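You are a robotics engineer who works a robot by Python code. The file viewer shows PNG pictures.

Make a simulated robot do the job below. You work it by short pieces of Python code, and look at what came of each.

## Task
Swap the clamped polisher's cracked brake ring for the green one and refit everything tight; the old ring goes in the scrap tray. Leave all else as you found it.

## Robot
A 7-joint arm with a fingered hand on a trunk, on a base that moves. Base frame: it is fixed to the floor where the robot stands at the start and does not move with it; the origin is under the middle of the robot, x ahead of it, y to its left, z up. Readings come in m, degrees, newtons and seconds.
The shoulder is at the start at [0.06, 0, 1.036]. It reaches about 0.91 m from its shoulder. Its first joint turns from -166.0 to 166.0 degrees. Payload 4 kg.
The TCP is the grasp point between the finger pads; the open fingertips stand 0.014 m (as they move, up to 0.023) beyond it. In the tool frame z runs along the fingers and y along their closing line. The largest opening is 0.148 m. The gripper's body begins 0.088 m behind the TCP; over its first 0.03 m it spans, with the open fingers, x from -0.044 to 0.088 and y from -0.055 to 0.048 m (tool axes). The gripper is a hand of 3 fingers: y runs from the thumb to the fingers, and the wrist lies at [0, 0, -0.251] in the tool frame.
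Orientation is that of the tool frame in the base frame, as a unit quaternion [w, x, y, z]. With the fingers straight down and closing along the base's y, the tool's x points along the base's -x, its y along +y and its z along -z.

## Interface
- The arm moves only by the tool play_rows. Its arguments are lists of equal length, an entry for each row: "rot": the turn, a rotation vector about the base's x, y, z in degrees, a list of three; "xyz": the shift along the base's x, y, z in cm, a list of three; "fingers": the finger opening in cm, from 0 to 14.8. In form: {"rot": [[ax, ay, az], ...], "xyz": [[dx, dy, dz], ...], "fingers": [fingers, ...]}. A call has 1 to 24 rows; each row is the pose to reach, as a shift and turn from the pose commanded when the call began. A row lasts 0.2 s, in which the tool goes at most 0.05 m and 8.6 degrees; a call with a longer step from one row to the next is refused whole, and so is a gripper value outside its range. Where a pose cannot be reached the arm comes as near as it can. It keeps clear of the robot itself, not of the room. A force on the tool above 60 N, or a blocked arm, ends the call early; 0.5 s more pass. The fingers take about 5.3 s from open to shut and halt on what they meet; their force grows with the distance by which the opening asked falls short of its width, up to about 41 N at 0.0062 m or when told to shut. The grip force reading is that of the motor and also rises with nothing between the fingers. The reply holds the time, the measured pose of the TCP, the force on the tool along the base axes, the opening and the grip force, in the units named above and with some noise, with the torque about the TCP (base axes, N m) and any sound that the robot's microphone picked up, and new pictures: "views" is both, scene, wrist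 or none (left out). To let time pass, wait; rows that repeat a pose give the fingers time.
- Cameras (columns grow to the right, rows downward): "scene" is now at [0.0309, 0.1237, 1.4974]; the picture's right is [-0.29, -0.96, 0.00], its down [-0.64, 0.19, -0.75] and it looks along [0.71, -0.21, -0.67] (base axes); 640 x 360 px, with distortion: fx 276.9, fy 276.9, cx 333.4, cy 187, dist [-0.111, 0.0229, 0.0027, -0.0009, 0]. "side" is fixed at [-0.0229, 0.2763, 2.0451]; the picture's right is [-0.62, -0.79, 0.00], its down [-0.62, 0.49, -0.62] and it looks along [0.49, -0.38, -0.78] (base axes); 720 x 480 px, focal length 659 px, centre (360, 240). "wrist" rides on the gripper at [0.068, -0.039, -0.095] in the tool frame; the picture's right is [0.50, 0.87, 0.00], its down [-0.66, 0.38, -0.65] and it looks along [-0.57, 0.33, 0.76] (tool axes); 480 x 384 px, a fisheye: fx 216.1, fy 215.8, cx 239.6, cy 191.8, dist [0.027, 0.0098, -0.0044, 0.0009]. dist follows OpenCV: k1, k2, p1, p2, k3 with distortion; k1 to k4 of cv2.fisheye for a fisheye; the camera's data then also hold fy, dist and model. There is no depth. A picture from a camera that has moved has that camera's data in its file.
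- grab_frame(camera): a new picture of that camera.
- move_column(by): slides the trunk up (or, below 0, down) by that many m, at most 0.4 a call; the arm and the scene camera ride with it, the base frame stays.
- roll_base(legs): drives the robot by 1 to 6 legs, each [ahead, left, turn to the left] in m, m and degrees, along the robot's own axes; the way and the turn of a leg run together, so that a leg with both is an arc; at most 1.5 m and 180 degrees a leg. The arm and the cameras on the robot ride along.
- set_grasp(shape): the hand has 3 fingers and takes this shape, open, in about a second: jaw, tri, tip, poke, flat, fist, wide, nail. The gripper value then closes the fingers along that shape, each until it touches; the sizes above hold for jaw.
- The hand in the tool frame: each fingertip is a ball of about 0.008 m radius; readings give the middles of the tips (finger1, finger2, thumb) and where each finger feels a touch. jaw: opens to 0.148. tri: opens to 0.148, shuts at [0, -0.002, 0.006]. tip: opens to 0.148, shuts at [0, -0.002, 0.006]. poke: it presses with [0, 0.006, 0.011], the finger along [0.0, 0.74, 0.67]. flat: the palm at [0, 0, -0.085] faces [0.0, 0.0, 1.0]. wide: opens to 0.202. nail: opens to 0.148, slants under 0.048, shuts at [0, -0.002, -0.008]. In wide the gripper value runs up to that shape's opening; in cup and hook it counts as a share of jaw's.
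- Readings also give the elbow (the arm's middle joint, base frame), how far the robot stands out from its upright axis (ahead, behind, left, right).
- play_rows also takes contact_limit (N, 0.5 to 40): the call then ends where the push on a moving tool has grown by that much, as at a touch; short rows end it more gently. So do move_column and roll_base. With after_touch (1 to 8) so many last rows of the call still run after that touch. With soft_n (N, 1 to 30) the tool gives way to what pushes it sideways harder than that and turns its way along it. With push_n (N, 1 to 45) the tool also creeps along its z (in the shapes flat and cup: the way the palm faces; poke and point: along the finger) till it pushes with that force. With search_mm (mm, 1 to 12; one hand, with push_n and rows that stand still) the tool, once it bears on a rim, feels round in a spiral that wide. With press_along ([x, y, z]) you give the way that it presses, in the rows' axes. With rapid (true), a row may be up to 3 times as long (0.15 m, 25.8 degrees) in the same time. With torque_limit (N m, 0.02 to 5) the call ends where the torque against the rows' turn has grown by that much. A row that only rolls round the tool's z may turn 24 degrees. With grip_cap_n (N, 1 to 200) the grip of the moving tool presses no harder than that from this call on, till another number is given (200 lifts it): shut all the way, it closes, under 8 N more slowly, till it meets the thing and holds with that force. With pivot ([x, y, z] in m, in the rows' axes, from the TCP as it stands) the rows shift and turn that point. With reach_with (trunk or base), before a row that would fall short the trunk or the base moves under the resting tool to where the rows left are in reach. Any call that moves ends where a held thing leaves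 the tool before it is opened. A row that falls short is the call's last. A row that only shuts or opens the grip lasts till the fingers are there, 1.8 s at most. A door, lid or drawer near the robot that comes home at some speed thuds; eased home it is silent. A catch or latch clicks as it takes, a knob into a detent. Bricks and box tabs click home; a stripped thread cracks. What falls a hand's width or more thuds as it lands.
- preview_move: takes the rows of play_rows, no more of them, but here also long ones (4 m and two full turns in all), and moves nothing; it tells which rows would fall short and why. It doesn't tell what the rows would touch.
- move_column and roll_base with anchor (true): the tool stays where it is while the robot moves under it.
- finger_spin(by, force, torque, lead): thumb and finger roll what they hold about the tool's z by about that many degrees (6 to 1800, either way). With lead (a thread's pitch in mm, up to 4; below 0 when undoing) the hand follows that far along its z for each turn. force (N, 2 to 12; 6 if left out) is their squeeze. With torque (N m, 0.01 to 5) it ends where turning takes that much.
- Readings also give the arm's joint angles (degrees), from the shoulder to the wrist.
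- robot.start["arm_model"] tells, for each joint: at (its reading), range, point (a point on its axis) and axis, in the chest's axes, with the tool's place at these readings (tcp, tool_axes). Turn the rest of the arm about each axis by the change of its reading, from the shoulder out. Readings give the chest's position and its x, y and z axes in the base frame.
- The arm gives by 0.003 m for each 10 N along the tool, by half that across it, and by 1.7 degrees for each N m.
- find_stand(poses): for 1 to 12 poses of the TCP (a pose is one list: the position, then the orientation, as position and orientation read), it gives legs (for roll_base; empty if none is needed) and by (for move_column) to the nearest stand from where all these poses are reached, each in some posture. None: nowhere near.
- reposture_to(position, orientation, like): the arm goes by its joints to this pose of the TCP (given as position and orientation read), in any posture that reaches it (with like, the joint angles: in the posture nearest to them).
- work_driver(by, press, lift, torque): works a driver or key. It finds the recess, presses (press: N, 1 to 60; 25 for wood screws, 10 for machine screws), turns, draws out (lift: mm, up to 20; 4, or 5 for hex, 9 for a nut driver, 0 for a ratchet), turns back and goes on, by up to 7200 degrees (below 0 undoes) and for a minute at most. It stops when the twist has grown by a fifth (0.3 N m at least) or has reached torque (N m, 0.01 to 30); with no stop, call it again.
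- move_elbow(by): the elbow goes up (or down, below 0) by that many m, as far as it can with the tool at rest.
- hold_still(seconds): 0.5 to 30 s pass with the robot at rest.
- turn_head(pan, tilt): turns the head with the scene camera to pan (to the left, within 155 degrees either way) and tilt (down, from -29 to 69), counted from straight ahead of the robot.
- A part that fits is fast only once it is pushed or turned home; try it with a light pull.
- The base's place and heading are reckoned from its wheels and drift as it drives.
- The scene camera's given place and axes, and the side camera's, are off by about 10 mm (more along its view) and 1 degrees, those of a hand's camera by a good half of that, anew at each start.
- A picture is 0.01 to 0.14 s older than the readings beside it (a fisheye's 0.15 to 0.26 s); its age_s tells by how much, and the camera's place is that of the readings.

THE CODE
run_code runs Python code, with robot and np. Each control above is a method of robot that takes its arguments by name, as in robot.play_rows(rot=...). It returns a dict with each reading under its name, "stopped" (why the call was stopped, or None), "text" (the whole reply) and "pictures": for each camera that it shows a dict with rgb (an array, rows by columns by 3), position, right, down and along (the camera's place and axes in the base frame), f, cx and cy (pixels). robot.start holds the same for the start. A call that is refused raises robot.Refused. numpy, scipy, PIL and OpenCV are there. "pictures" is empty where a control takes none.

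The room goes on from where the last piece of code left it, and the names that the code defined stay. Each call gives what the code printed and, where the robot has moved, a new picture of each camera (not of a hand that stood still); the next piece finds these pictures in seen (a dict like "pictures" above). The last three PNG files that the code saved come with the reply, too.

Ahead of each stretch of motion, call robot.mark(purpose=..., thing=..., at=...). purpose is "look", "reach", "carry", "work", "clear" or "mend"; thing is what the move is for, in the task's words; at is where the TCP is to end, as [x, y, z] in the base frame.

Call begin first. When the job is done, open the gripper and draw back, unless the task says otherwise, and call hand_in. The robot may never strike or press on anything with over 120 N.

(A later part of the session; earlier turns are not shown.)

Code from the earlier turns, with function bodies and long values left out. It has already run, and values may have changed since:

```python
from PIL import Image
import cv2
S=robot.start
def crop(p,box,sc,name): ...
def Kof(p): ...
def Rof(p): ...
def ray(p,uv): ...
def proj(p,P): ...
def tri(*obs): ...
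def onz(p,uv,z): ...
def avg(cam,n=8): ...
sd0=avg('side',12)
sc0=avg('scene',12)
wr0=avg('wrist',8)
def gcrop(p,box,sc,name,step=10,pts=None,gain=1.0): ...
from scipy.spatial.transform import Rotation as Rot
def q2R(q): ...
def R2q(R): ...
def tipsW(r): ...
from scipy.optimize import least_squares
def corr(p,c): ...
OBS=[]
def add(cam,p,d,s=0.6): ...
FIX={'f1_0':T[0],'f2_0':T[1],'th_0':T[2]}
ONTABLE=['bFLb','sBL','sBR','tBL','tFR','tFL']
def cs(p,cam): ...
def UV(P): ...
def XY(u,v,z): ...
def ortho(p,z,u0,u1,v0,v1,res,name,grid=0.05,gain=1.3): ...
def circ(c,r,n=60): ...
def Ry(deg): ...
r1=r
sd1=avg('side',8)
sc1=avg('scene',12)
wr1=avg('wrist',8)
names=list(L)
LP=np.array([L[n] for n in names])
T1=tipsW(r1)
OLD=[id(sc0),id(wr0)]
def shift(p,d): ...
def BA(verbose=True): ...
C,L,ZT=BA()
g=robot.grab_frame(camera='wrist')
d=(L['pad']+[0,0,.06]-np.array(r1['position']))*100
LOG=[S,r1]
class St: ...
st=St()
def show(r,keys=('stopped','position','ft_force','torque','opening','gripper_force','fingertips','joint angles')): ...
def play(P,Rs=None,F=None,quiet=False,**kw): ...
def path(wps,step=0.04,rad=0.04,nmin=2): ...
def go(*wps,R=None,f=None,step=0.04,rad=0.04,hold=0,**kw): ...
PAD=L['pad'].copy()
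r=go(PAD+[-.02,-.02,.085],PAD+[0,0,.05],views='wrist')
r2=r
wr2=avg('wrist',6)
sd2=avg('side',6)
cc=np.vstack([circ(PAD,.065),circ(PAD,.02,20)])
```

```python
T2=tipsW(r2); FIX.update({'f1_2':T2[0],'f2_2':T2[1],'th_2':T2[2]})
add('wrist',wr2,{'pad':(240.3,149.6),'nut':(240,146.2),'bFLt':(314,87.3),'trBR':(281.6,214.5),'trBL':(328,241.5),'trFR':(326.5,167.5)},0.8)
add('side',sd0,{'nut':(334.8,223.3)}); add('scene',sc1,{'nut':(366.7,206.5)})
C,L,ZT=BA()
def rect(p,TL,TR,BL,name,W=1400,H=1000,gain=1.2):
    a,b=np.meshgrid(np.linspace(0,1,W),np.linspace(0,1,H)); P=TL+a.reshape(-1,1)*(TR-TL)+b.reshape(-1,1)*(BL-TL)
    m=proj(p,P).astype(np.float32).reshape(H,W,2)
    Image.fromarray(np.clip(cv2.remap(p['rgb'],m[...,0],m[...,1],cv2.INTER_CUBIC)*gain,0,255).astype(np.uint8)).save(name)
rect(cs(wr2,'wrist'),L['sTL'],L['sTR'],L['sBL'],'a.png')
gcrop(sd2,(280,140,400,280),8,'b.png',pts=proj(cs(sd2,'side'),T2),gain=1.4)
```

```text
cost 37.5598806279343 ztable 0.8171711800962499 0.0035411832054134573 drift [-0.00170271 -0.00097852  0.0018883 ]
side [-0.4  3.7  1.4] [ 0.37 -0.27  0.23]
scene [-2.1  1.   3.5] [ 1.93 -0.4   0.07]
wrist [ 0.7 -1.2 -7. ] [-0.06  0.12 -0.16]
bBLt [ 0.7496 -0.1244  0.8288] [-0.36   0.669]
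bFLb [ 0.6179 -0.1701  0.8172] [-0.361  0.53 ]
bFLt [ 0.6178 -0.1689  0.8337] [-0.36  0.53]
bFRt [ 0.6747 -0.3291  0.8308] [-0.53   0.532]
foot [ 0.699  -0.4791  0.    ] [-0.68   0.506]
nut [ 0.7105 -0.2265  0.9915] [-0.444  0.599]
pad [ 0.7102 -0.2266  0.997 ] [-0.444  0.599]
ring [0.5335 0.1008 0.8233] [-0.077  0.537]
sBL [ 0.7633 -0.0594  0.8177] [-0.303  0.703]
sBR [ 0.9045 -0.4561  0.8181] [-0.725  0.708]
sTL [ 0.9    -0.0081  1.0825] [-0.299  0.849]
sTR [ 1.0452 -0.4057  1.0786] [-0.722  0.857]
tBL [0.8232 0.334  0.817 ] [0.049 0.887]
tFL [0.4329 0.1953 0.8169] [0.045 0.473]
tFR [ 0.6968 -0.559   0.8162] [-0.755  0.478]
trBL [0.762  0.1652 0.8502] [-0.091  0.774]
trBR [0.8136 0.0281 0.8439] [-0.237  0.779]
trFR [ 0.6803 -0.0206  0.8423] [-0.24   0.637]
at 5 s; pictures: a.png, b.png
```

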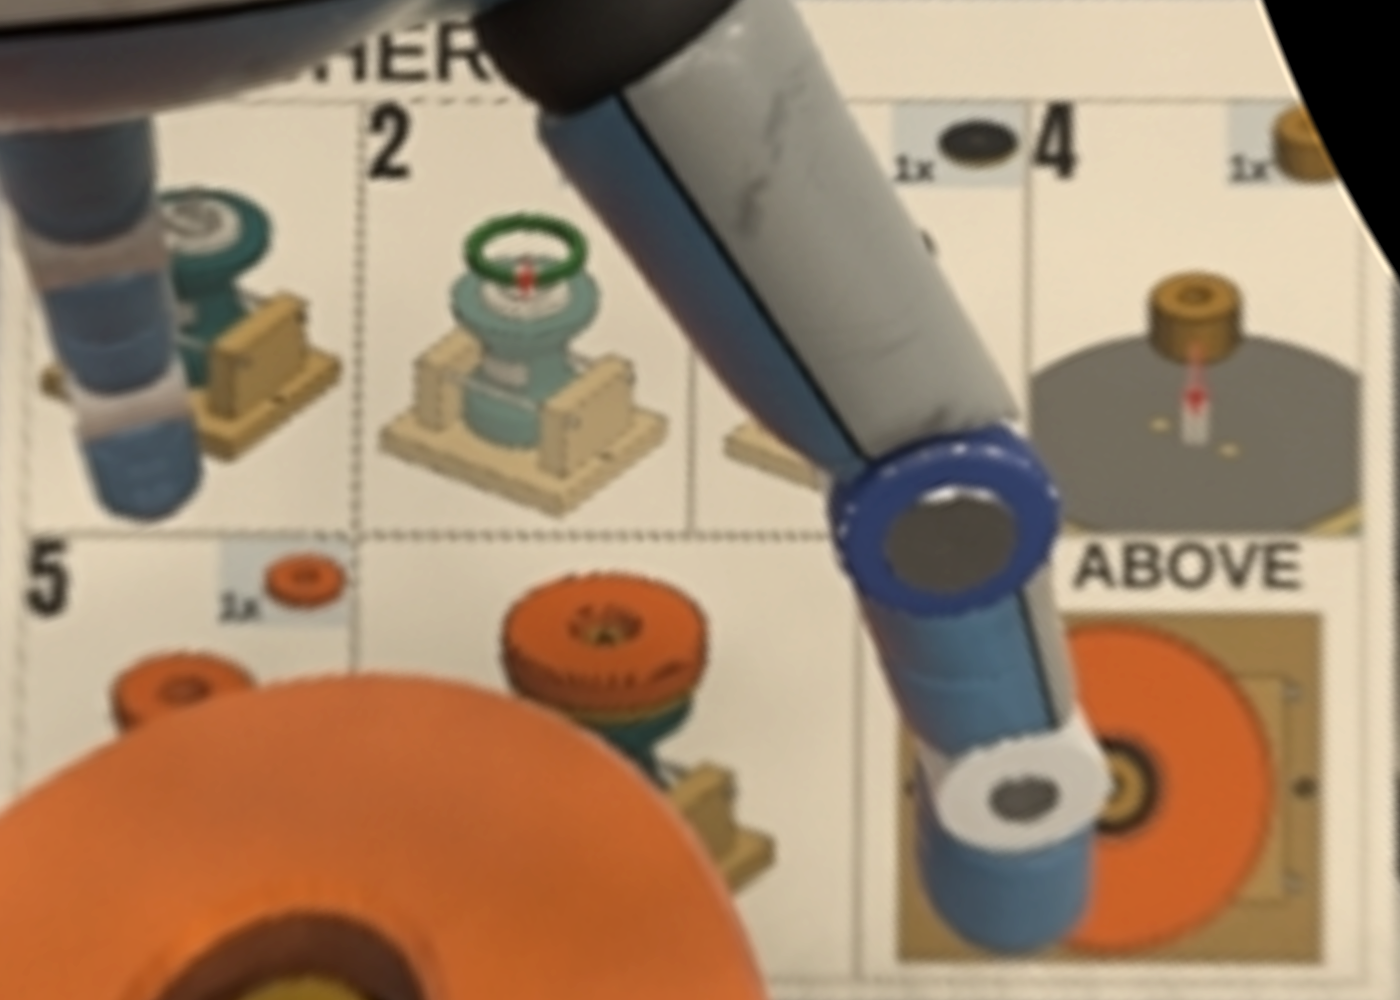

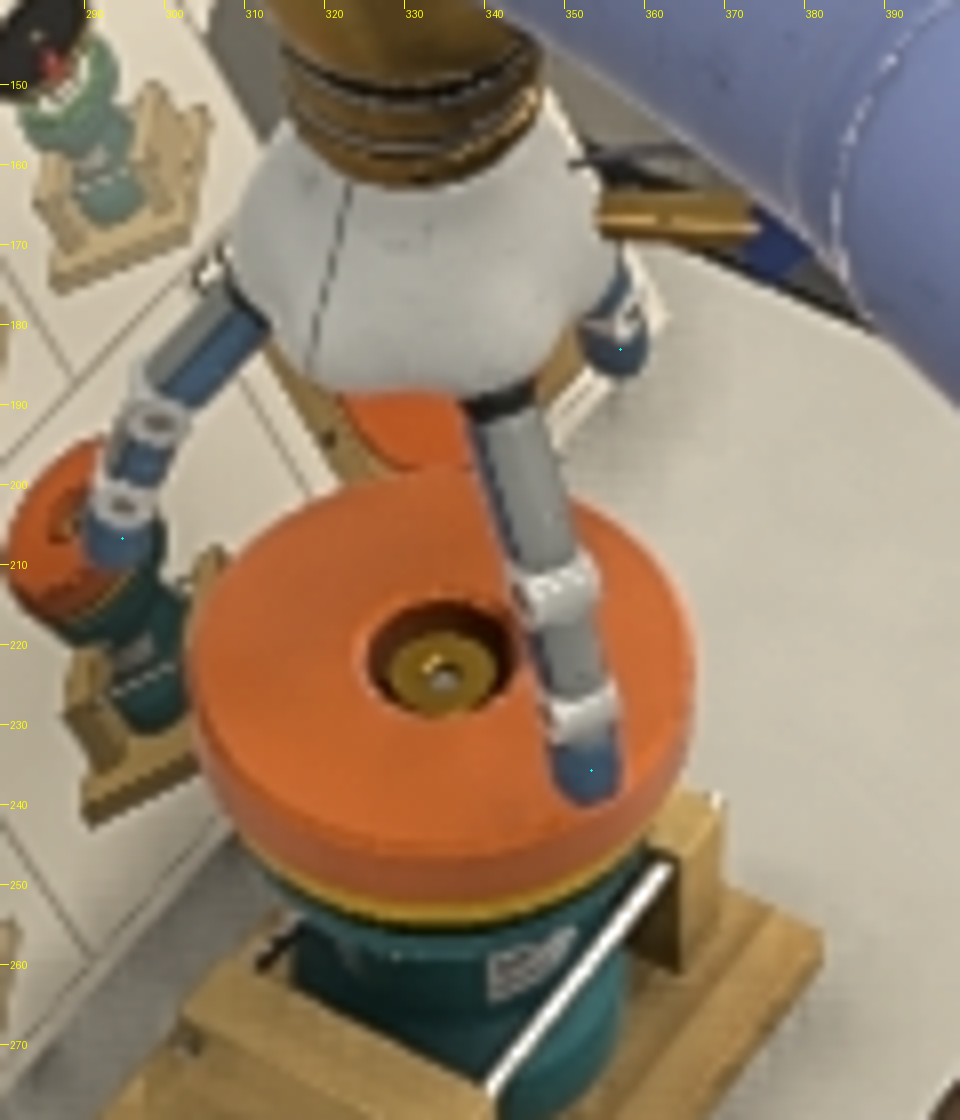

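```python
PAIRS=[(S,wr0),(r1,wr1),(r2,wr2)]
def onb(p):
    U,_,Vt=np.linalg.svd(Rof(p)); return U@Vt
def tcp(p=None):
    if p is None: p=robot.grab_frame(camera='wrist')['pictures']['wrist']
    prs=PAIRS+[(r,r['pictures']['wrist']) for r in LOG[3:] if 'wrist' in r['pictures']]
    o=np.mean([onb(w)@(np.array(r['position'])-w['position']) for r,w in prs],0)
    Rm=Rot.concatenate([Rot.from_matrix(onb(w))*q2R(r['orientation']) for r,w in prs]).mean()
    return p['position']+onb(p).T@o, Rot.from_matrix(onb(p).T)*Rm
def where():
    p,R=tcp(); print('TCP',p.round(4),'cmd',st.p.round(4),'rot vs 19',np.degrees((R*Ry(19).inv()).as_rotvec()).round(2)); return p,R
p,R=where(); st.p=p.copy()
AX=np.array([0.7103,-0.2266])
def A(z): return np.array([AX[0],AX[1],z])
r=go(A(0.992),step=0.02,contact_limit=8,views='wrist'); where()
wr3=avg('wrist',4)
r=play([st.p]*2,F=11.0,views='wrist'); where()
```

```text
TCP [ 0.7109 -0.228   1.0448] cmd [ 0.7109 -0.2282  1.0463] rot vs 19 [-0.    0.07 -0.04]
time: 7.7 | position: [0.7096, -0.2272, 0.992] | orientation: [0.0, -0.164, 0.986, 0.0] | ft_force: [0.8, 0.2, -0.5] | torque: [-0.01, 0.01, 0.05] | opening: 0.1478 | gripper_force: 0.0 | shape: jaw | fingertips: [[0.0716, 0.0403, 0.0068], [-0.0705, 0.0409, 0.0062], [0.0003, -0.0825, 0.0058]] | joint angles: [-13.9, 23.5, -35.2, 93.3, 14.4, 67.8, -114.5] | joints allow a turn about the tool's z of: [320.0, -60.0]
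TCP [ 0.7107 -0.226   0.9929] cmd [ 0.7103 -0.2266  0.992 ] rot vs 19 [ 0.05  0.02 -0.14]
time: 9.0 | position: [0.7097, -0.2275, 0.9921] | orientation: [0.002, -0.168, 0.986, -0.002] | ft_force: [1.8, 1.5, 1.5] | mean force: [-0.04, 0.83, 0.63] | torque: [-0.15, -0.07, 0.16] | opening: 0.1247 | gripper_force: 40.7 | shape: jaw | fingertips: [[0.063, 0.0359, 0.0057], [-0.0597, 0.0337, 0.0063], [0.0005, -0.0684, 0.007]] | touch: [[0.0587, 0.0333, 0.0056], [-0.0559, 0.0333, 0.0062], [0.0012, -0.0642, 0.0019]] | joint angles: [-14.1, 23.4, -35.2, 93.5, 14.1, 67.5, -114.6] | joints allow a turn about the tool's z of: [320.0, -60.0]
TCP [ 0.7106 -0.2265  0.9929] cmd [ 0.7103 -0.2266  0.992 ] rot vs 19 [-0.21 -0.18  0.19]
at 9 s; pictures: scene, wrist, side
```

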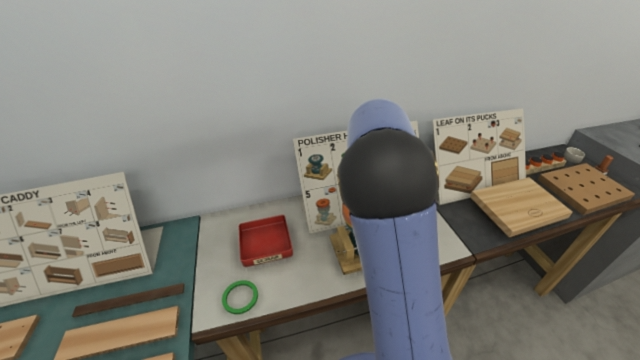

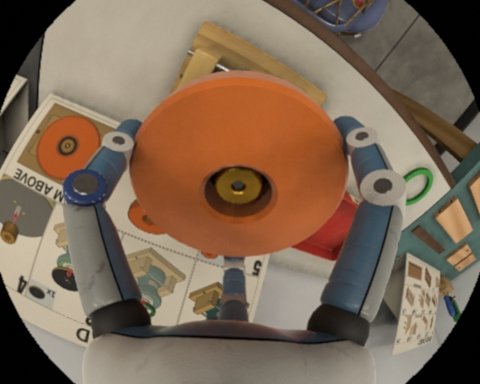

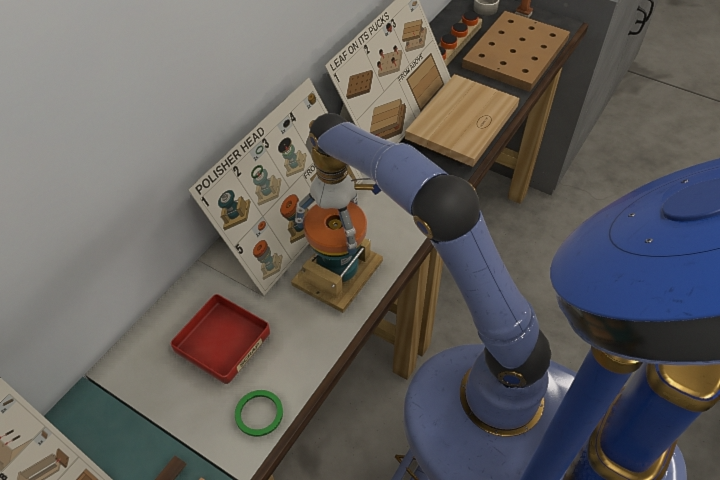

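```python
def cfit(t):
    t=np.array(t)[:,:2]; M=np.c_[2*t,np.ones(len(t))]; s=np.linalg.lstsq(M,(t**2).sum(1),rcond=None)[0]
    return s[:2].round(4),round(float(np.sqrt(s[2]+s[:2]@s[:2])),4)
print(cfit(r['fingertips']),cfit(r['touch']))
wr4=avg('wrist',4); rg_pad=r; pad_grip=tcp()
robot.mark(purpose='work',thing='polisher foam pad',at=A(1.03).tolist())
r=play([A(z) for z in (0.994,0.997,1.001,1.005,1.010)],contact_limit=30,views='wrist'); where()
```

```text
(array([0.0022, 0.0014]), 0.0699) (array([0.0014, 0.0014]), 0.0656)
time: 10.5 | position: [0.7094, -0.2271, 1.011] | orientation: [0.001, -0.165, 0.986, -0.001] | ft_force: [0.3, 0.2, -0.7] | torque: [-0.01, 0.02, 0.0] | opening: 0.1244 | gripper_force: 40.8 | shape: jaw | fingertips: [[0.063, 0.0359, 0.0057], [-0.0597, 0.0337, 0.0063], [0.0005, -0.0684, 0.007]] | touch: [[0.059, 0.0346, 0.0067], [-0.0559, 0.033, 0.0058], [0.0007, -0.0646, 0.0023]] | joint angles: [-13.9, 22.4, -35.3, 91.3, 13.5, 70.6, -113.9] | joints allow a turn about the tool's z of: [320.0, -60.0] | heard: pop
TCP [ 0.7092 -0.2269  1.0101] cmd [ 0.7103 -0.2266  1.01  ] rot vs 19 [ 0.   -0.06 -0.03]
at 11 s; pictures: scene, wrist, side
```

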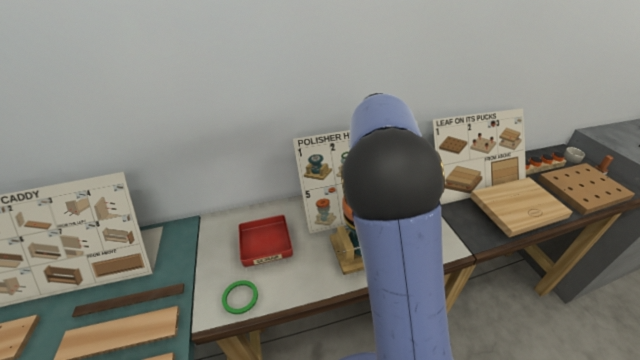

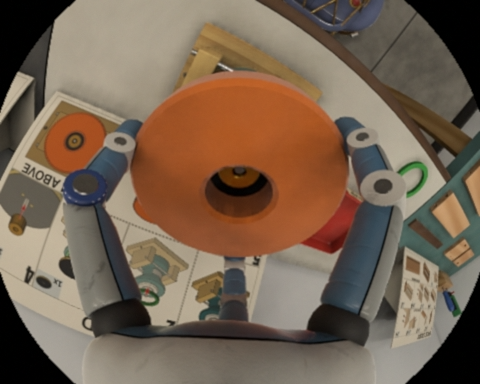

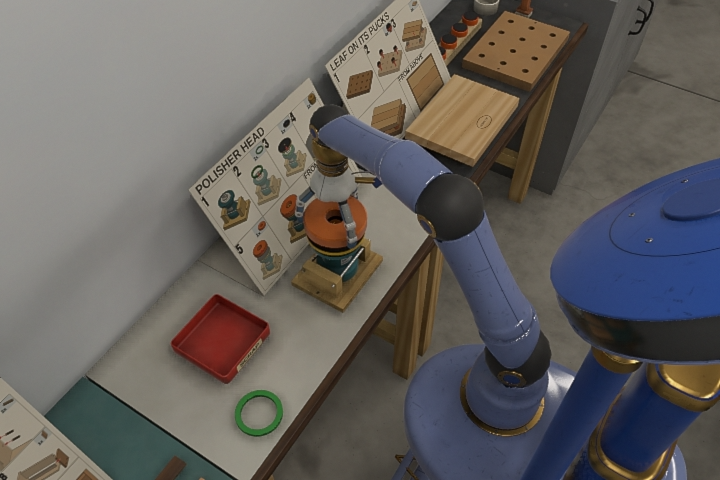

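```python
PP=XY(-0.655,0.585,0)
def Z(P,z): return np.array([P[0],P[1],z])
robot.mark(purpose='carry',thing='polisher foam pad',at=Z(PP,0.838).tolist())
r=go(A(1.045),Z(PP,1.035),Z(PP,0.856),rad=0.05,views='wrist')
r=play([Z(PP,z) for z in np.arange(0.852,0.825,-0.003)],contact_limit=4,views='wrist'); where()
```

```text
time: 13.8 | position: [0.7662, -0.4296, 0.8561] | orientation: [0.001, -0.165, 0.986, -0.001] | ft_force: [-1.4, -0.9, -0.3] | torque: [-0.03, -0.02, 0.0] | opening: 0.1244 | gripper_force: 40.9 | shape: jaw | fingertips: [[0.063, 0.0359, 0.0057], [-0.0597, 0.0337, 0.0063], [0.0005, -0.0684, 0.007]] | touch: [[0.0589, 0.0352, 0.0053], [-0.0564, 0.0322, 0.0063], [0.0018, -0.0632, 0.0016]] | joint angles: [15.3, 45.8, -32.2, 83.1, 26.6, 58.7, -143.6] | joints allow a turn about the tool's z of: [340.0, -80.0]
time: 16.1 | position: [0.7655, -0.431, 0.8359] | orientation: [0.001, -0.164, 0.986, -0.001] | ft_force: [-0.2, -0.1, 3.3] | torque: [-0.08, -0.05, 0.0] | opening: 0.1241 | gripper_force: 41.2 | shape: jaw | fingertips: [[0.063, 0.0359, 0.0057], [-0.0599, 0.0346, 0.0067], [0.0005, -0.0684, 0.007]] | touch: [[0.0591, 0.035, 0.0061], [-0.0565, 0.0336, 0.006], [0.0013, -0.064, 0.0026]] | joint angles: [15.9, 47.5, -31.0, 84.0, 27.1, 56.0, -143.9] | joints allow a turn about the tool's z of: [340.0, -80.0] | stopped in row 9: the force on the tool changed by as much as was asked; the commanded pose now lies on the row's line, as far along as the tool got
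TCP [ 0.7645 -0.4311  0.8354] cmd [ 0.7655 -0.431   0.8359] rot vs 19 [-0.14 -0.14 -0.04]
at 16 s; pictures: scene, wrist, side
```

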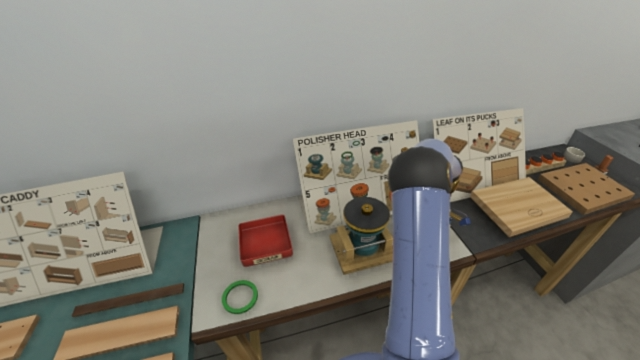

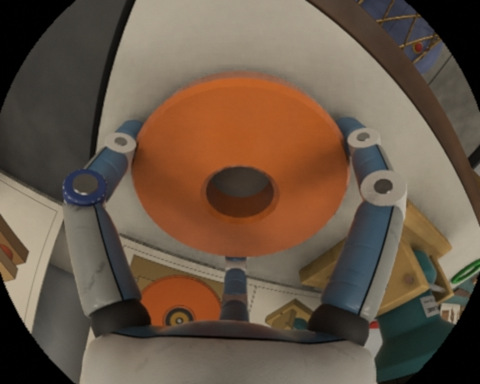

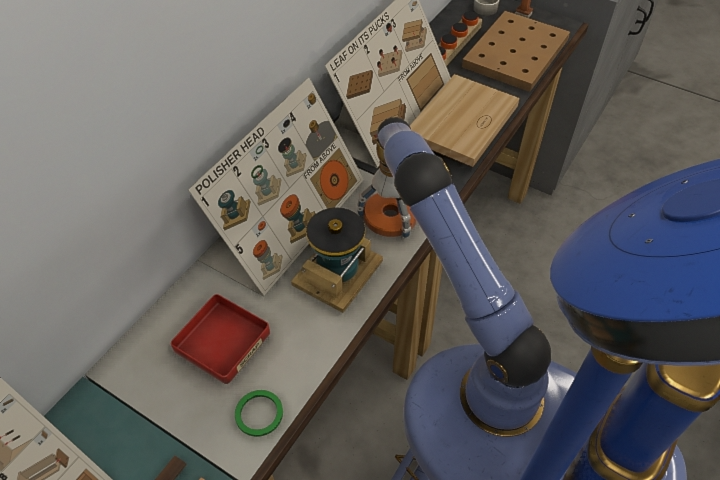

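```python
pad_park=tcp(); st.p=np.r_[PP[:2],0.8352]
sd3=avg('side',10); sc3=avg('scene',10)
robot.mark(purpose='clear',thing='polisher foam pad',at=Z(PP,0.8352).tolist())
r=play([st.p],F=14.8,views='wrist'); wr5=avg('wrist',4)
r=robot.set_grasp(shape='tip'); show(r)
robot.mark(purpose='reach',thing='brass thumb nut',at=A(0.989).tolist())
P,e=path([Z(PP,1.035),A(1.04),A(1.025)],step=0.035,rad=0.06)
r=play(P,F=[14.8 if p[2]<0.90 else 5.0 for p in P],views='wrist'); where()
wr6=avg('wrist',6)
gcrop(wr6,(140,60,340,260),5,'a.png',pts=proj(cs(wr6,'wrist'),np.vstack([circ(A(.972),.06),circ(A(.9915),.014,20)])),gain=1.5)
gcrop(sd3,(295,195,375,275),12,'b.png',pts=proj(cs(sd3,'side'),np.vstack([circ(A(.972),.06),circ(A(.9915),.014,20)])),gain=1.8)
```

```text
time: 17.4 | position: [0.7654, -0.431, 0.8354] | orientation: [0.0, -0.166, 0.986, 0.0] | ft_force: [-0.5, 0.2, 0.2] | mean force: [-0.01, -0.03, 0.76] | torque: [0.01, 0.01, -0.02] | opening: 0.1475 | gripper_force: 0.1 | shape: jaw | fingertips: [[0.0714, 0.0409, 0.0062], [-0.0708, 0.0412, 0.0053], [0.0, -0.0819, 0.0054]] | joint angles: [16.0, 47.6, -30.9, 83.8, 27.2, 56.1, -144.0] | joints allow a turn about the tool's z of: [340.0, -80.0]
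time: 18.3 | position: [0.7654, -0.431, 0.8354] | orientation: [0.0, -0.166, 0.986, 0.0] | ft_force: [-0.1, 0.0, -0.2] | torque: [-0.03, 0.01, 0.04] | opening: 0.1473 | gripper_force: 0.0 | shape: tip | fingertips: [[0.0714, 0.0409, 0.0062], [-0.0708, 0.0412, 0.0053], [0.0, -0.0819, 0.0054]] | joint angles: [16.0, 47.6, -30.9, 83.8, 27.2, 56.1, -144.0]
time: 21.9 | position: [0.7094, -0.2253, 1.0256] | orientation: [0.0, -0.166, 0.986, 0.0] | ft_force: [-0.2, -0.1, -0.3] | torque: [0.0, 0.02, 0.01] | opening: 0.0505 | gripper_force: 0.0 | shape: tip | fingertips: [[0.0292, 0.0161, 0.0056], [-0.0279, 0.0165, 0.0053], [-0.0003, -0.0336, 0.0057]] | joint angles: [-13.0, 21.5, -34.0, 89.4, 12.4, 73.0, -112.8] | joints allow a turn about the tool's z of: [320.0, -60.0]
TCP [ 0.7097 -0.2259  1.0244] cmd [ 0.7103 -0.2266  1.025 ] rot vs 19 [-0.04 -0.01  0.03]
at 22 s; pictures: scene, wrist, side, a.png, b.png
```

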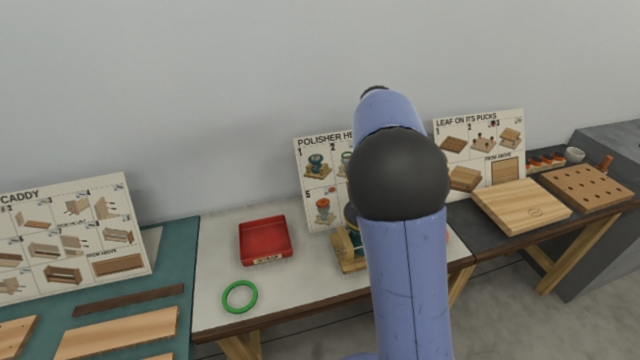

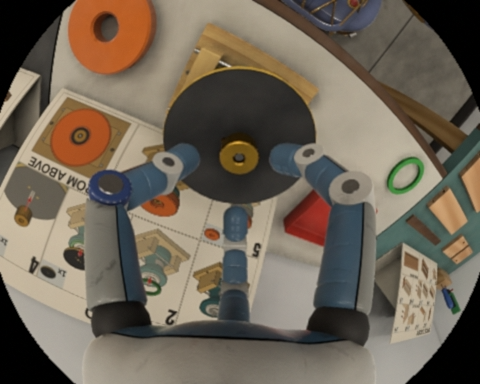

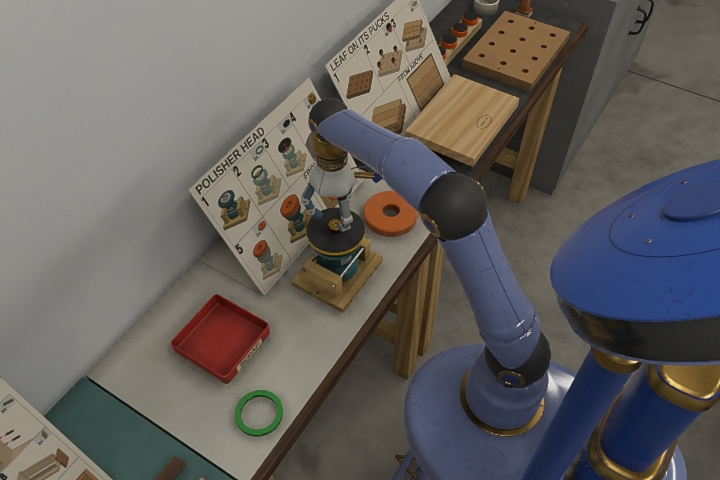

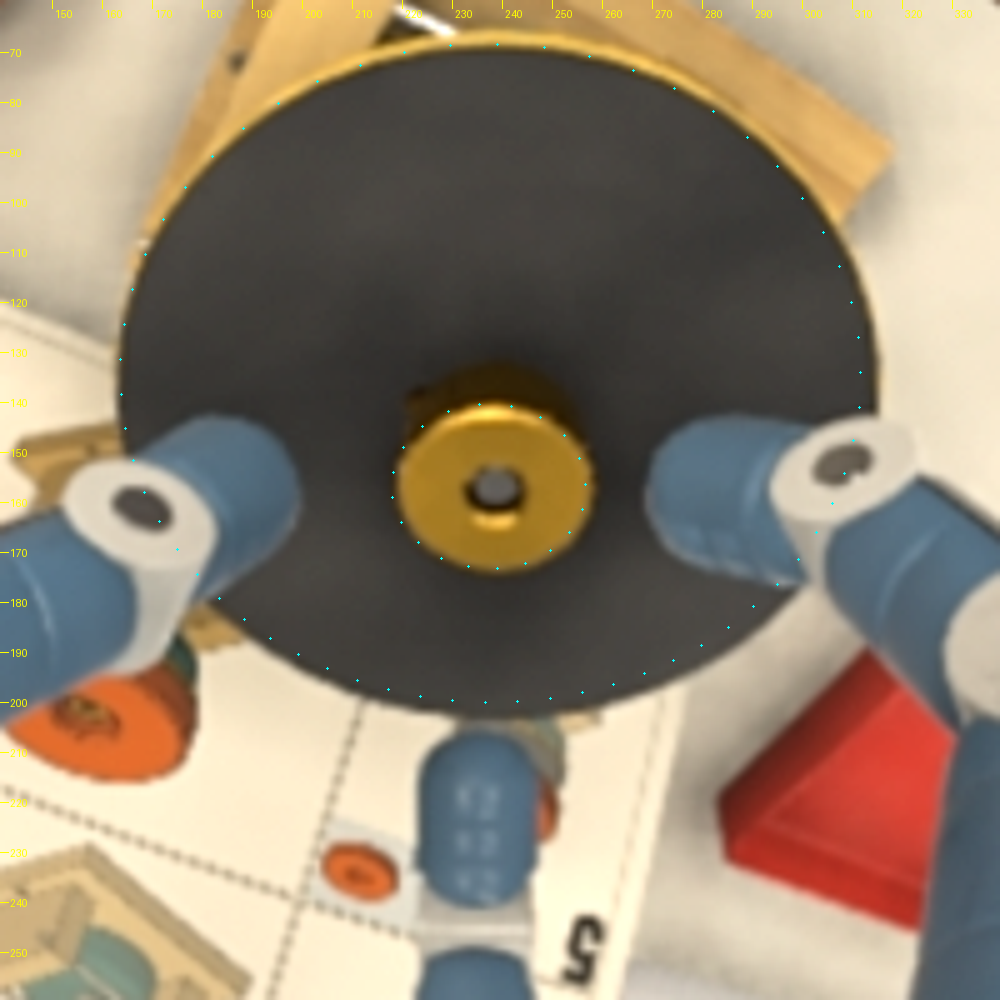

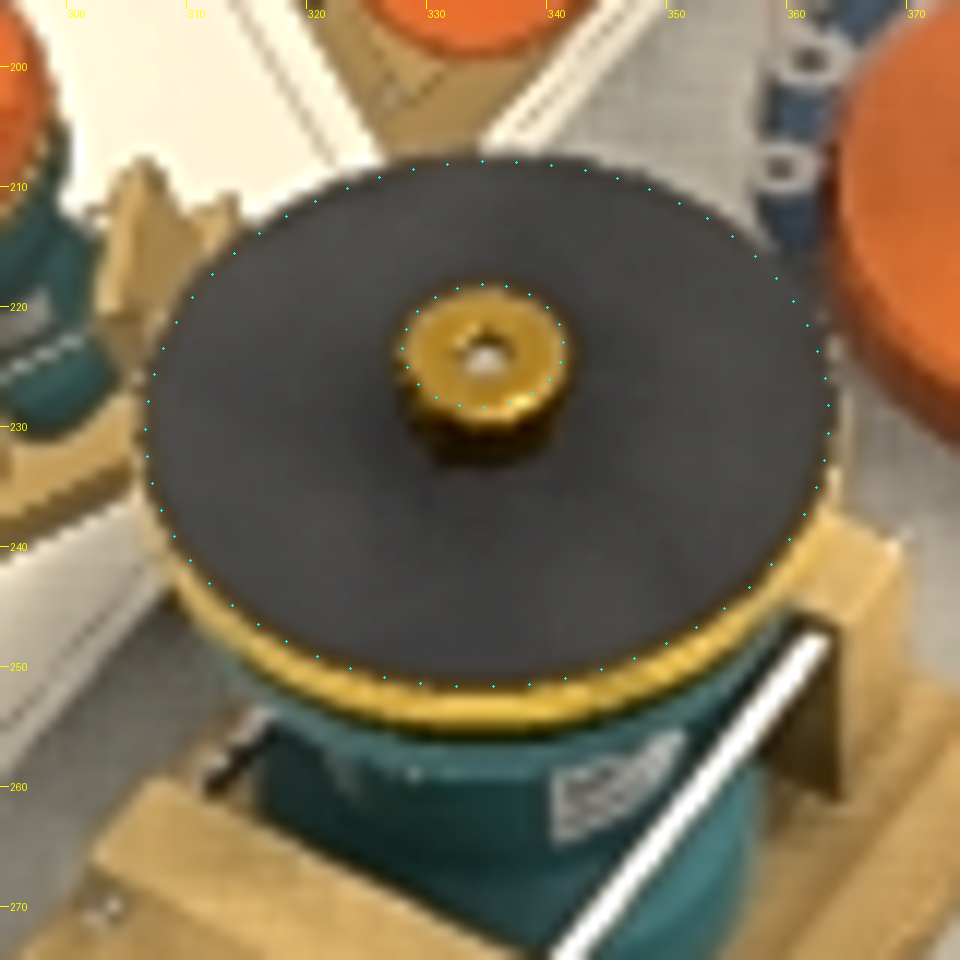

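```python
from scipy.ndimage import map_coordinates, gaussian_filter1d
def edgefit(p,c,r,w=0.004,angs=None,feat=None,sign=0,ret=False):
    img=p['rgb'].astype(float); g=feat(img) if feat else img.mean(2)
    angs=np.radians(np.arange(0,360,4) if angs is None else np.array(angs)); rr=np.linspace(r-w,r+w,81); pts=[]
    for a in angs:
        P=np.c_[c[0]+rr*np.cos(a),c[1]+rr*np.sin(a),np.full(81,c[2])]; uv=proj(p,P)
        v=gaussian_filter1d(map_coordinates(g,[uv[:,1],uv[:,0]],order=1),5,order=1,mode='nearest')
        v=abs(v) if sign==0 else v*sign; i=np.argmax(v)
        if 3<i<77: pts.append(P[i])
    pts=np.array(pts)
    s=least_squares(lambda x:(np.hypot(pts[:,0]-x[0],pts[:,1]-x[1])-x[2])*1000,[c[0],c[1],r],loss='cauchy',f_scale=0.25)
    out=(s.x.round(4),int((abs(s.fun)<.5).sum()),len(angs))
    return (out,pts[abs(s.fun)<.5]) if ret else out
for z in (0.970,0.974,0.978):
    print(z,edgefit(cs(wr6,'wrist'),A(z),.061,sign=1),edgefit(cs(sd3,'side'),A(z),.061,sign=1),edgefit(cs(sc3,'scene'),A(z),.061,sign=1))
yel=lambda im: im[...,0]+im[...,1]-2*im[...,2]
for z in (0.988,0.9915,0.995):
    print(z,[edgefit(cs(w,'wrist'),A(z),.0145,w=.003,feat=yel,sign=-1) for w in (wr2,wr6,wr3)],edgefit(cs(sd3,'side'),A(z),.0145,feat=yel,sign=-1))
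AX=np.array([0.7098,-0.2259])
r=go(A(0.990),step=0.02,f=4.0,contact_limit=4,views='wrist'); where()
wr7=avg('wrist',4)
r=play([st.p]*2,F=0,grip_cap_n=8,views='wrist'); p,R=where()
print(cfit(r['fingertips']),cfit(r['touch']) if len(r.get('touch',[]))==3 else r.get('touch'))
```

```text
0.97 (array([ 0.7116, -0.2235,  0.0629]), 52, 90) (array([ 0.7121, -0.2279,  0.062 ]), 62, 90) (array([ 0.7115, -0.2265,  0.0616]), 51, 90)
0.974 (array([ 0.7102, -0.2249,  0.0615]), 76, 90) (array([ 0.7093, -0.2261,  0.0617]), 60, 90) (array([ 0.7075, -0.2262,  0.0611]), 60, 90)
0.978 (array([ 0.7087, -0.2265,  0.0598]), 76, 90) (array([ 0.7073, -0.2246,  0.0613]), 62, 90) (array([ 0.7068, -0.2257,  0.0611]), 40, 90)
0.988 [(array([ 0.7116, -0.225 ,  0.0142]), 88, 90), (array([ 0.711 , -0.2244,  0.0144]), 90, 90), (array([ 0.7091, -0.2272,  0.015 ]), 14, 90)] (array([ 0.7101, -0.2266,  0.0147]), 50, 90)
0.9915 [(array([ 0.7104, -0.2264,  0.0138]), 89, 90), (array([ 0.7096, -0.2259,  0.0141]), 90, 90), (array([ 0.7111, -0.2245,  0.014 ]), 77, 90)] (array([ 0.7079, -0.2251,  0.0146]), 58, 90)
0.995 [(array([ 0.7092, -0.2277,  0.0136]), 89, 90), (array([ 0.7084, -0.2275,  0.0138]), 90, 90), (array([ 0.7094, -0.2265,  0.0134]), 82, 90)] (array([ 0.7073, -0.2248,  0.0141]), 43, 90)
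time: 24.1 | position: [0.7091, -0.2253, 0.9912] | orientation: [0.0, -0.166, 0.986, 0.0] | ft_force: [0.4, 0.5, 1.4] | torque: [0.02, 0.01, -0.02] | opening: 0.0412 | gripper_force: 0.0 | shape: tip | fingertips: [[0.0238, 0.0144, 0.0059], [-0.0242, 0.0141, 0.0058], [-0.0001, -0.0286, 0.006]] | touch: [[0.0227, 0.0132, 0.0147], -, -] | joint angles: [-12.4, 23.0, -32.9, 93.4, 13.3, 67.6, -113.6] | joints allow a turn about the tool's z of: [320.0, -60.0] | stopped in row 3: the force on the tool changed by as much as was asked; the commanded pose now lies on the row's line, as far along as the tool got
TCP [ 0.7097 -0.226   0.9909] cmd [ 0.7091 -0.2253  0.9912] rot vs 19 [0.06 0.01 0.  ]
time: 26.0 | position: [0.709, -0.2253, 0.9911] | orientation: [0.0, -0.166, 0.986, 0.0] | ft_force: [0.0, 0.1, -0.5] | mean force: [-0.22, 0.01, 0.81] | torque: [0.05, 0.02, 0.01] | opening: 0.0252 | gripper_force: 6.4 | shape: tip | fingertips: [[0.0181, 0.0103, 0.0059], [-0.0171, 0.0093, 0.0055], [0.0005, -0.0184, 0.0054]] | touch: [[0.0148, 0.009, 0.0064], [-0.0112, 0.0088, 0.0046], [0.0016, -0.0142, 0.0059]] | joint angles: [-12.4, 23.0, -33.0, 93.4, 13.3, 67.6, -113.6] | joints allow a turn about the tool's z of: [320.0, -60.0]
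TCP [ 0.7095 -0.2258  0.9908] cmd [ 0.7091 -0.2253  0.9912] rot vs 19 [0.05 0.   0.  ]
(array([0.0007, 0.0012]), 0.0196) (array([0.0019, 0.001 ]), 0.0152)
at 26 s; pictures: scene, wrist, side
```

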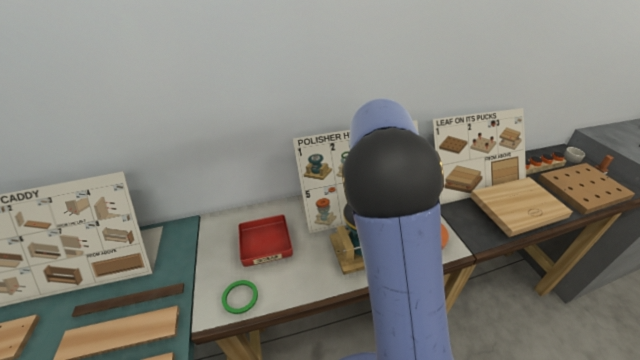

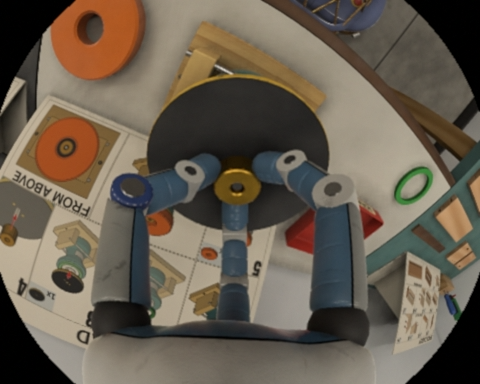

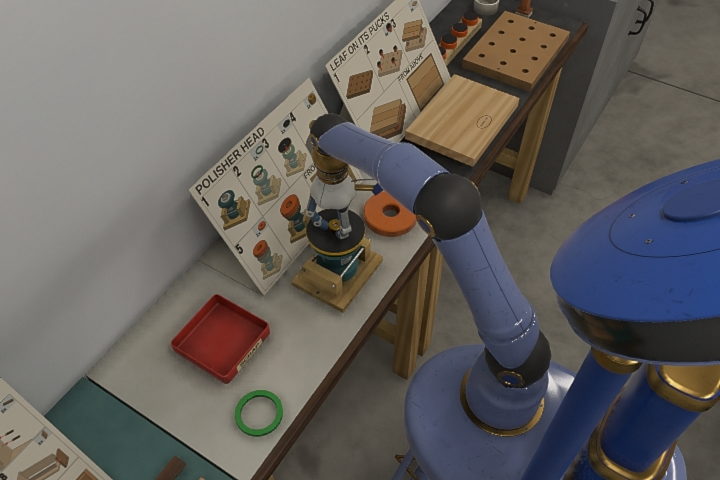

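```python
AX=np.array([0.7088,-0.2253])
robot.mark(purpose='work',thing='brass thumb nut',at=A(1.005).tolist())
st.p=tcp()[0]
r=play([A(0.9922)],F=3.2,grip_cap_n=200,views='wrist'); p,R=where()
wr8=avg('wrist',4); nut_start=p
r=robot.finger_spin(by=-720,force=10,torque=1.0,lead=-1.25); show(r); where()
wr9=avg('wrist',4)
def side2(ps,box,sc,name,gain=1.5):
    ims=[]
    for p in ps:
        gcrop(p,box,sc,'/tmp/t.jpg',gain=gain); ims.append(np.array(Image.open('/tmp/t.jpg')))
    Image.fromarray(np.hstack(ims)).save(name)
side2([wr8,wr9],(195,140,280,225),8,'a.png')
```

```text
time: 26.7 | position: [0.7079, -0.2262, 0.9931] | orientation: [0.0, -0.166, 0.986, 0.0] | ft_force: [0.0, 0.6, -0.6] | torque: [0.0, -0.02, 0.02] | opening: 0.0277 | gripper_force: 0.1 | shape: tip | fingertips: [[0.0201, 0.0108, 0.0061], [-0.0191, 0.0111, 0.0056], [-0.0004, -0.0214, 0.0059]] | joint angles: [-12.5, 22.7, -33.0, 93.6, 13.1, 67.6, -113.5] | joints allow a turn about the tool's z of: [320.0, -60.0]
TCP [ 0.7077 -0.226   0.9924] cmd [ 0.7088 -0.2253  0.9922] rot vs 19 [-0.07 -0.07  0.02]
time: 77.0 | position: [0.7085, -0.2228, 0.9952] | orientation: [0.002, -0.17, 0.985, -0.004] | ft_force: [-0.2, 0.4, 0.0] | mean force: [-0.34, -0.1, -0.27] | torque: [0.0, -0.02, -0.02] | opening: 0.0309 | gripper_force: 0.1 | shape: tip | fingertips: [[0.021, 0.0104, 0.0058], [-0.0196, 0.0122, 0.0059], [-0.0007, -0.0237, 0.0064]] | joint angles: [10.6, 19.7, -2.2, 93.7, 0.2, 66.4, -103.4] | fingers rolled: -720.0 | strokes: 5
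TCP [ 0.7083 -0.2243  0.9938] cmd [ 0.7088 -0.2253  0.9922] rot vs 19 [-0.65 -0.5   0.65]
at 77 s; pictures: scene, wrist, side, a.png
```

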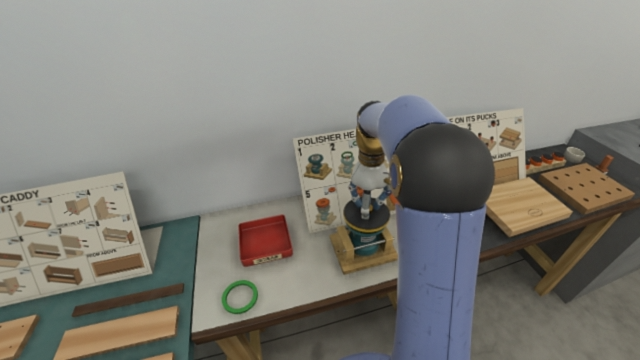

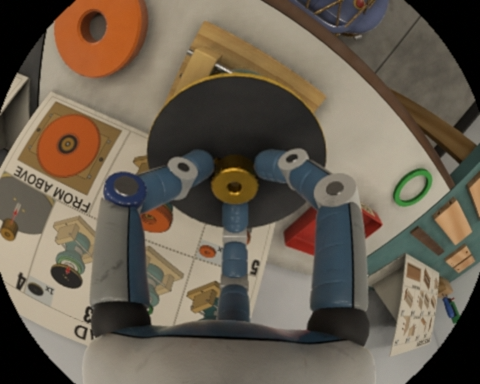

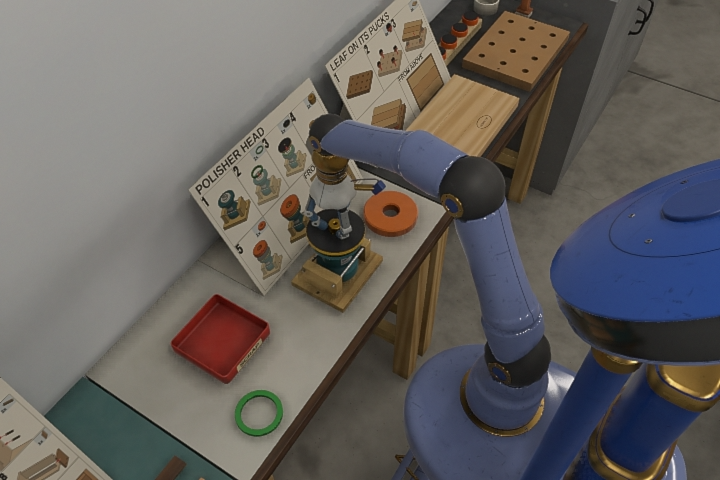

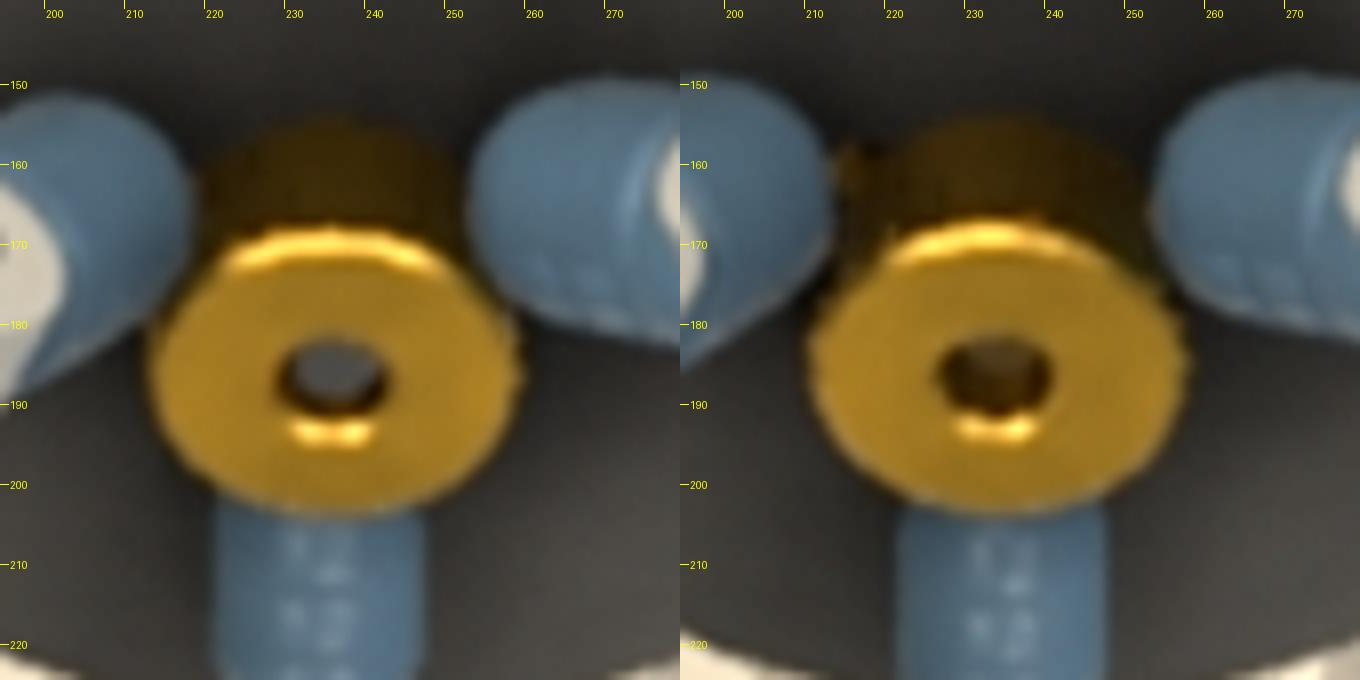

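```python
def nutpos(w,z0,r0=None):
    out=[]
    for z in (z0-.002,z0,z0+.002):
        out.append((z,edgefit(cs(w,'wrist'),A(z),.014,w=.003,feat=yel,sign=-1)))
    return out
for w,z in ((wr8,.994),(wr9,.9965)):
    for o in nutpos(w,z): print(o)
    print('plate',edgefit(cs(w,'wrist'),A(.976),.061,sign=1))
print(r['text'])
```

```text
(0.992, (array([ 0.7092, -0.2265,  0.014 ]), 87, 90))
(0.994, (array([ 0.7081, -0.2275,  0.0137]), 89, 90))
(0.996, (array([ 0.7073, -0.228 ,  0.0136]), 64, 90))
plate (array([ 0.7091, -0.2263,  0.0611]), 68, 90)
(0.9945, (array([ 0.7099, -0.2265,  0.0139]), 88, 90))
(0.9965, (array([ 0.7088, -0.2276,  0.0137]), 89, 90))
(0.9985, (array([ 0.7078, -0.2282,  0.0135]), 70, 90))
plate (array([ 0.7098, -0.2262,  0.0607]), 70, 90)
time: 77.0
position: [0.7085, -0.2228, 0.9952]
orientation: [0.002, -0.17, 0.985, -0.004]
ft_force: [-0.2, 0.4, 0.0]
mean force: [-0.34, -0.1, -0.27]
torque: [0.0, -0.02, -0.02]
opening: 0.0309
gripper_force: 0.1
shape: tip
fingertips: [[0.021, 0.0104, 0.0058], [-0.0196, 0.0122, 0.0059], [-0.0007, -0.0237, 0.0064]]
joint angles: [10.6, 19.7, -2.2, 93.7, 0.2, 66.4, -103.4]
elbow: [0.3964, -0.2544, 1.34]
trunk travel left (down, up): [-0.47, 0.12]
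robot x, y, heading: [0.1934, -0.2935, 19.1]
stands out: [0.569, 0.344, 0.318, 0.307]
chest position: [0.1948, -0.295, 1.0348]
chest axes: [[0.9456, 0.3253, -0.0001], [-0.3253, 0.9456, 0.0], [0.0001, 0.0001, 1.0]]
head pan, tilt: [-16.7, 41.8]
fingers rolled: -720.0
strokes: 5
at 77 s; pictures: none, as the robot has not moved
```

```python
r=robot.finger_spin(by=-1800,force=6,lead=-1.25); show(r); where()
wr10=avg('wrist',4)
side2([wr9,wr10],(195,130,280,225),8,'a.png')
```

```text
time: 125.1 | position: [0.7079, -0.2244, 0.9997] | orientation: [-0.002, -0.573, 0.819, 0.001] | ft_force: [0.2, 0.6, -0.9] | torque: [0.0, 0.0, 0.0] | opening: 0.024 | gripper_force: 6.2 | shape: tip | fingertips: [[0.0158, 0.0094, 0.0065], [-0.0165, 0.0099, 0.006], [-0.0004, -0.0194, 0.0061]] | touch: [[0.0108, 0.0067, 0.0062], [-0.0124, 0.0062, 0.0062], [0.0001, -0.0142, 0.0056]] | joint angles: [24.5, 20.1, 15.2, 92.6, -5.6, 68.2, -149.0] | fingers rolled: -770.0 | strokes: 5 | stopped: it has come off its thread and is still held
TCP [ 0.7081 -0.2248  0.9998] cmd [ 0.7088 -0.2253  0.9922] rot vs 19 [4.000e-02 8.000e-02 5.092e+01]
at 125 s; pictures: scene, wrist, side, a.png
```

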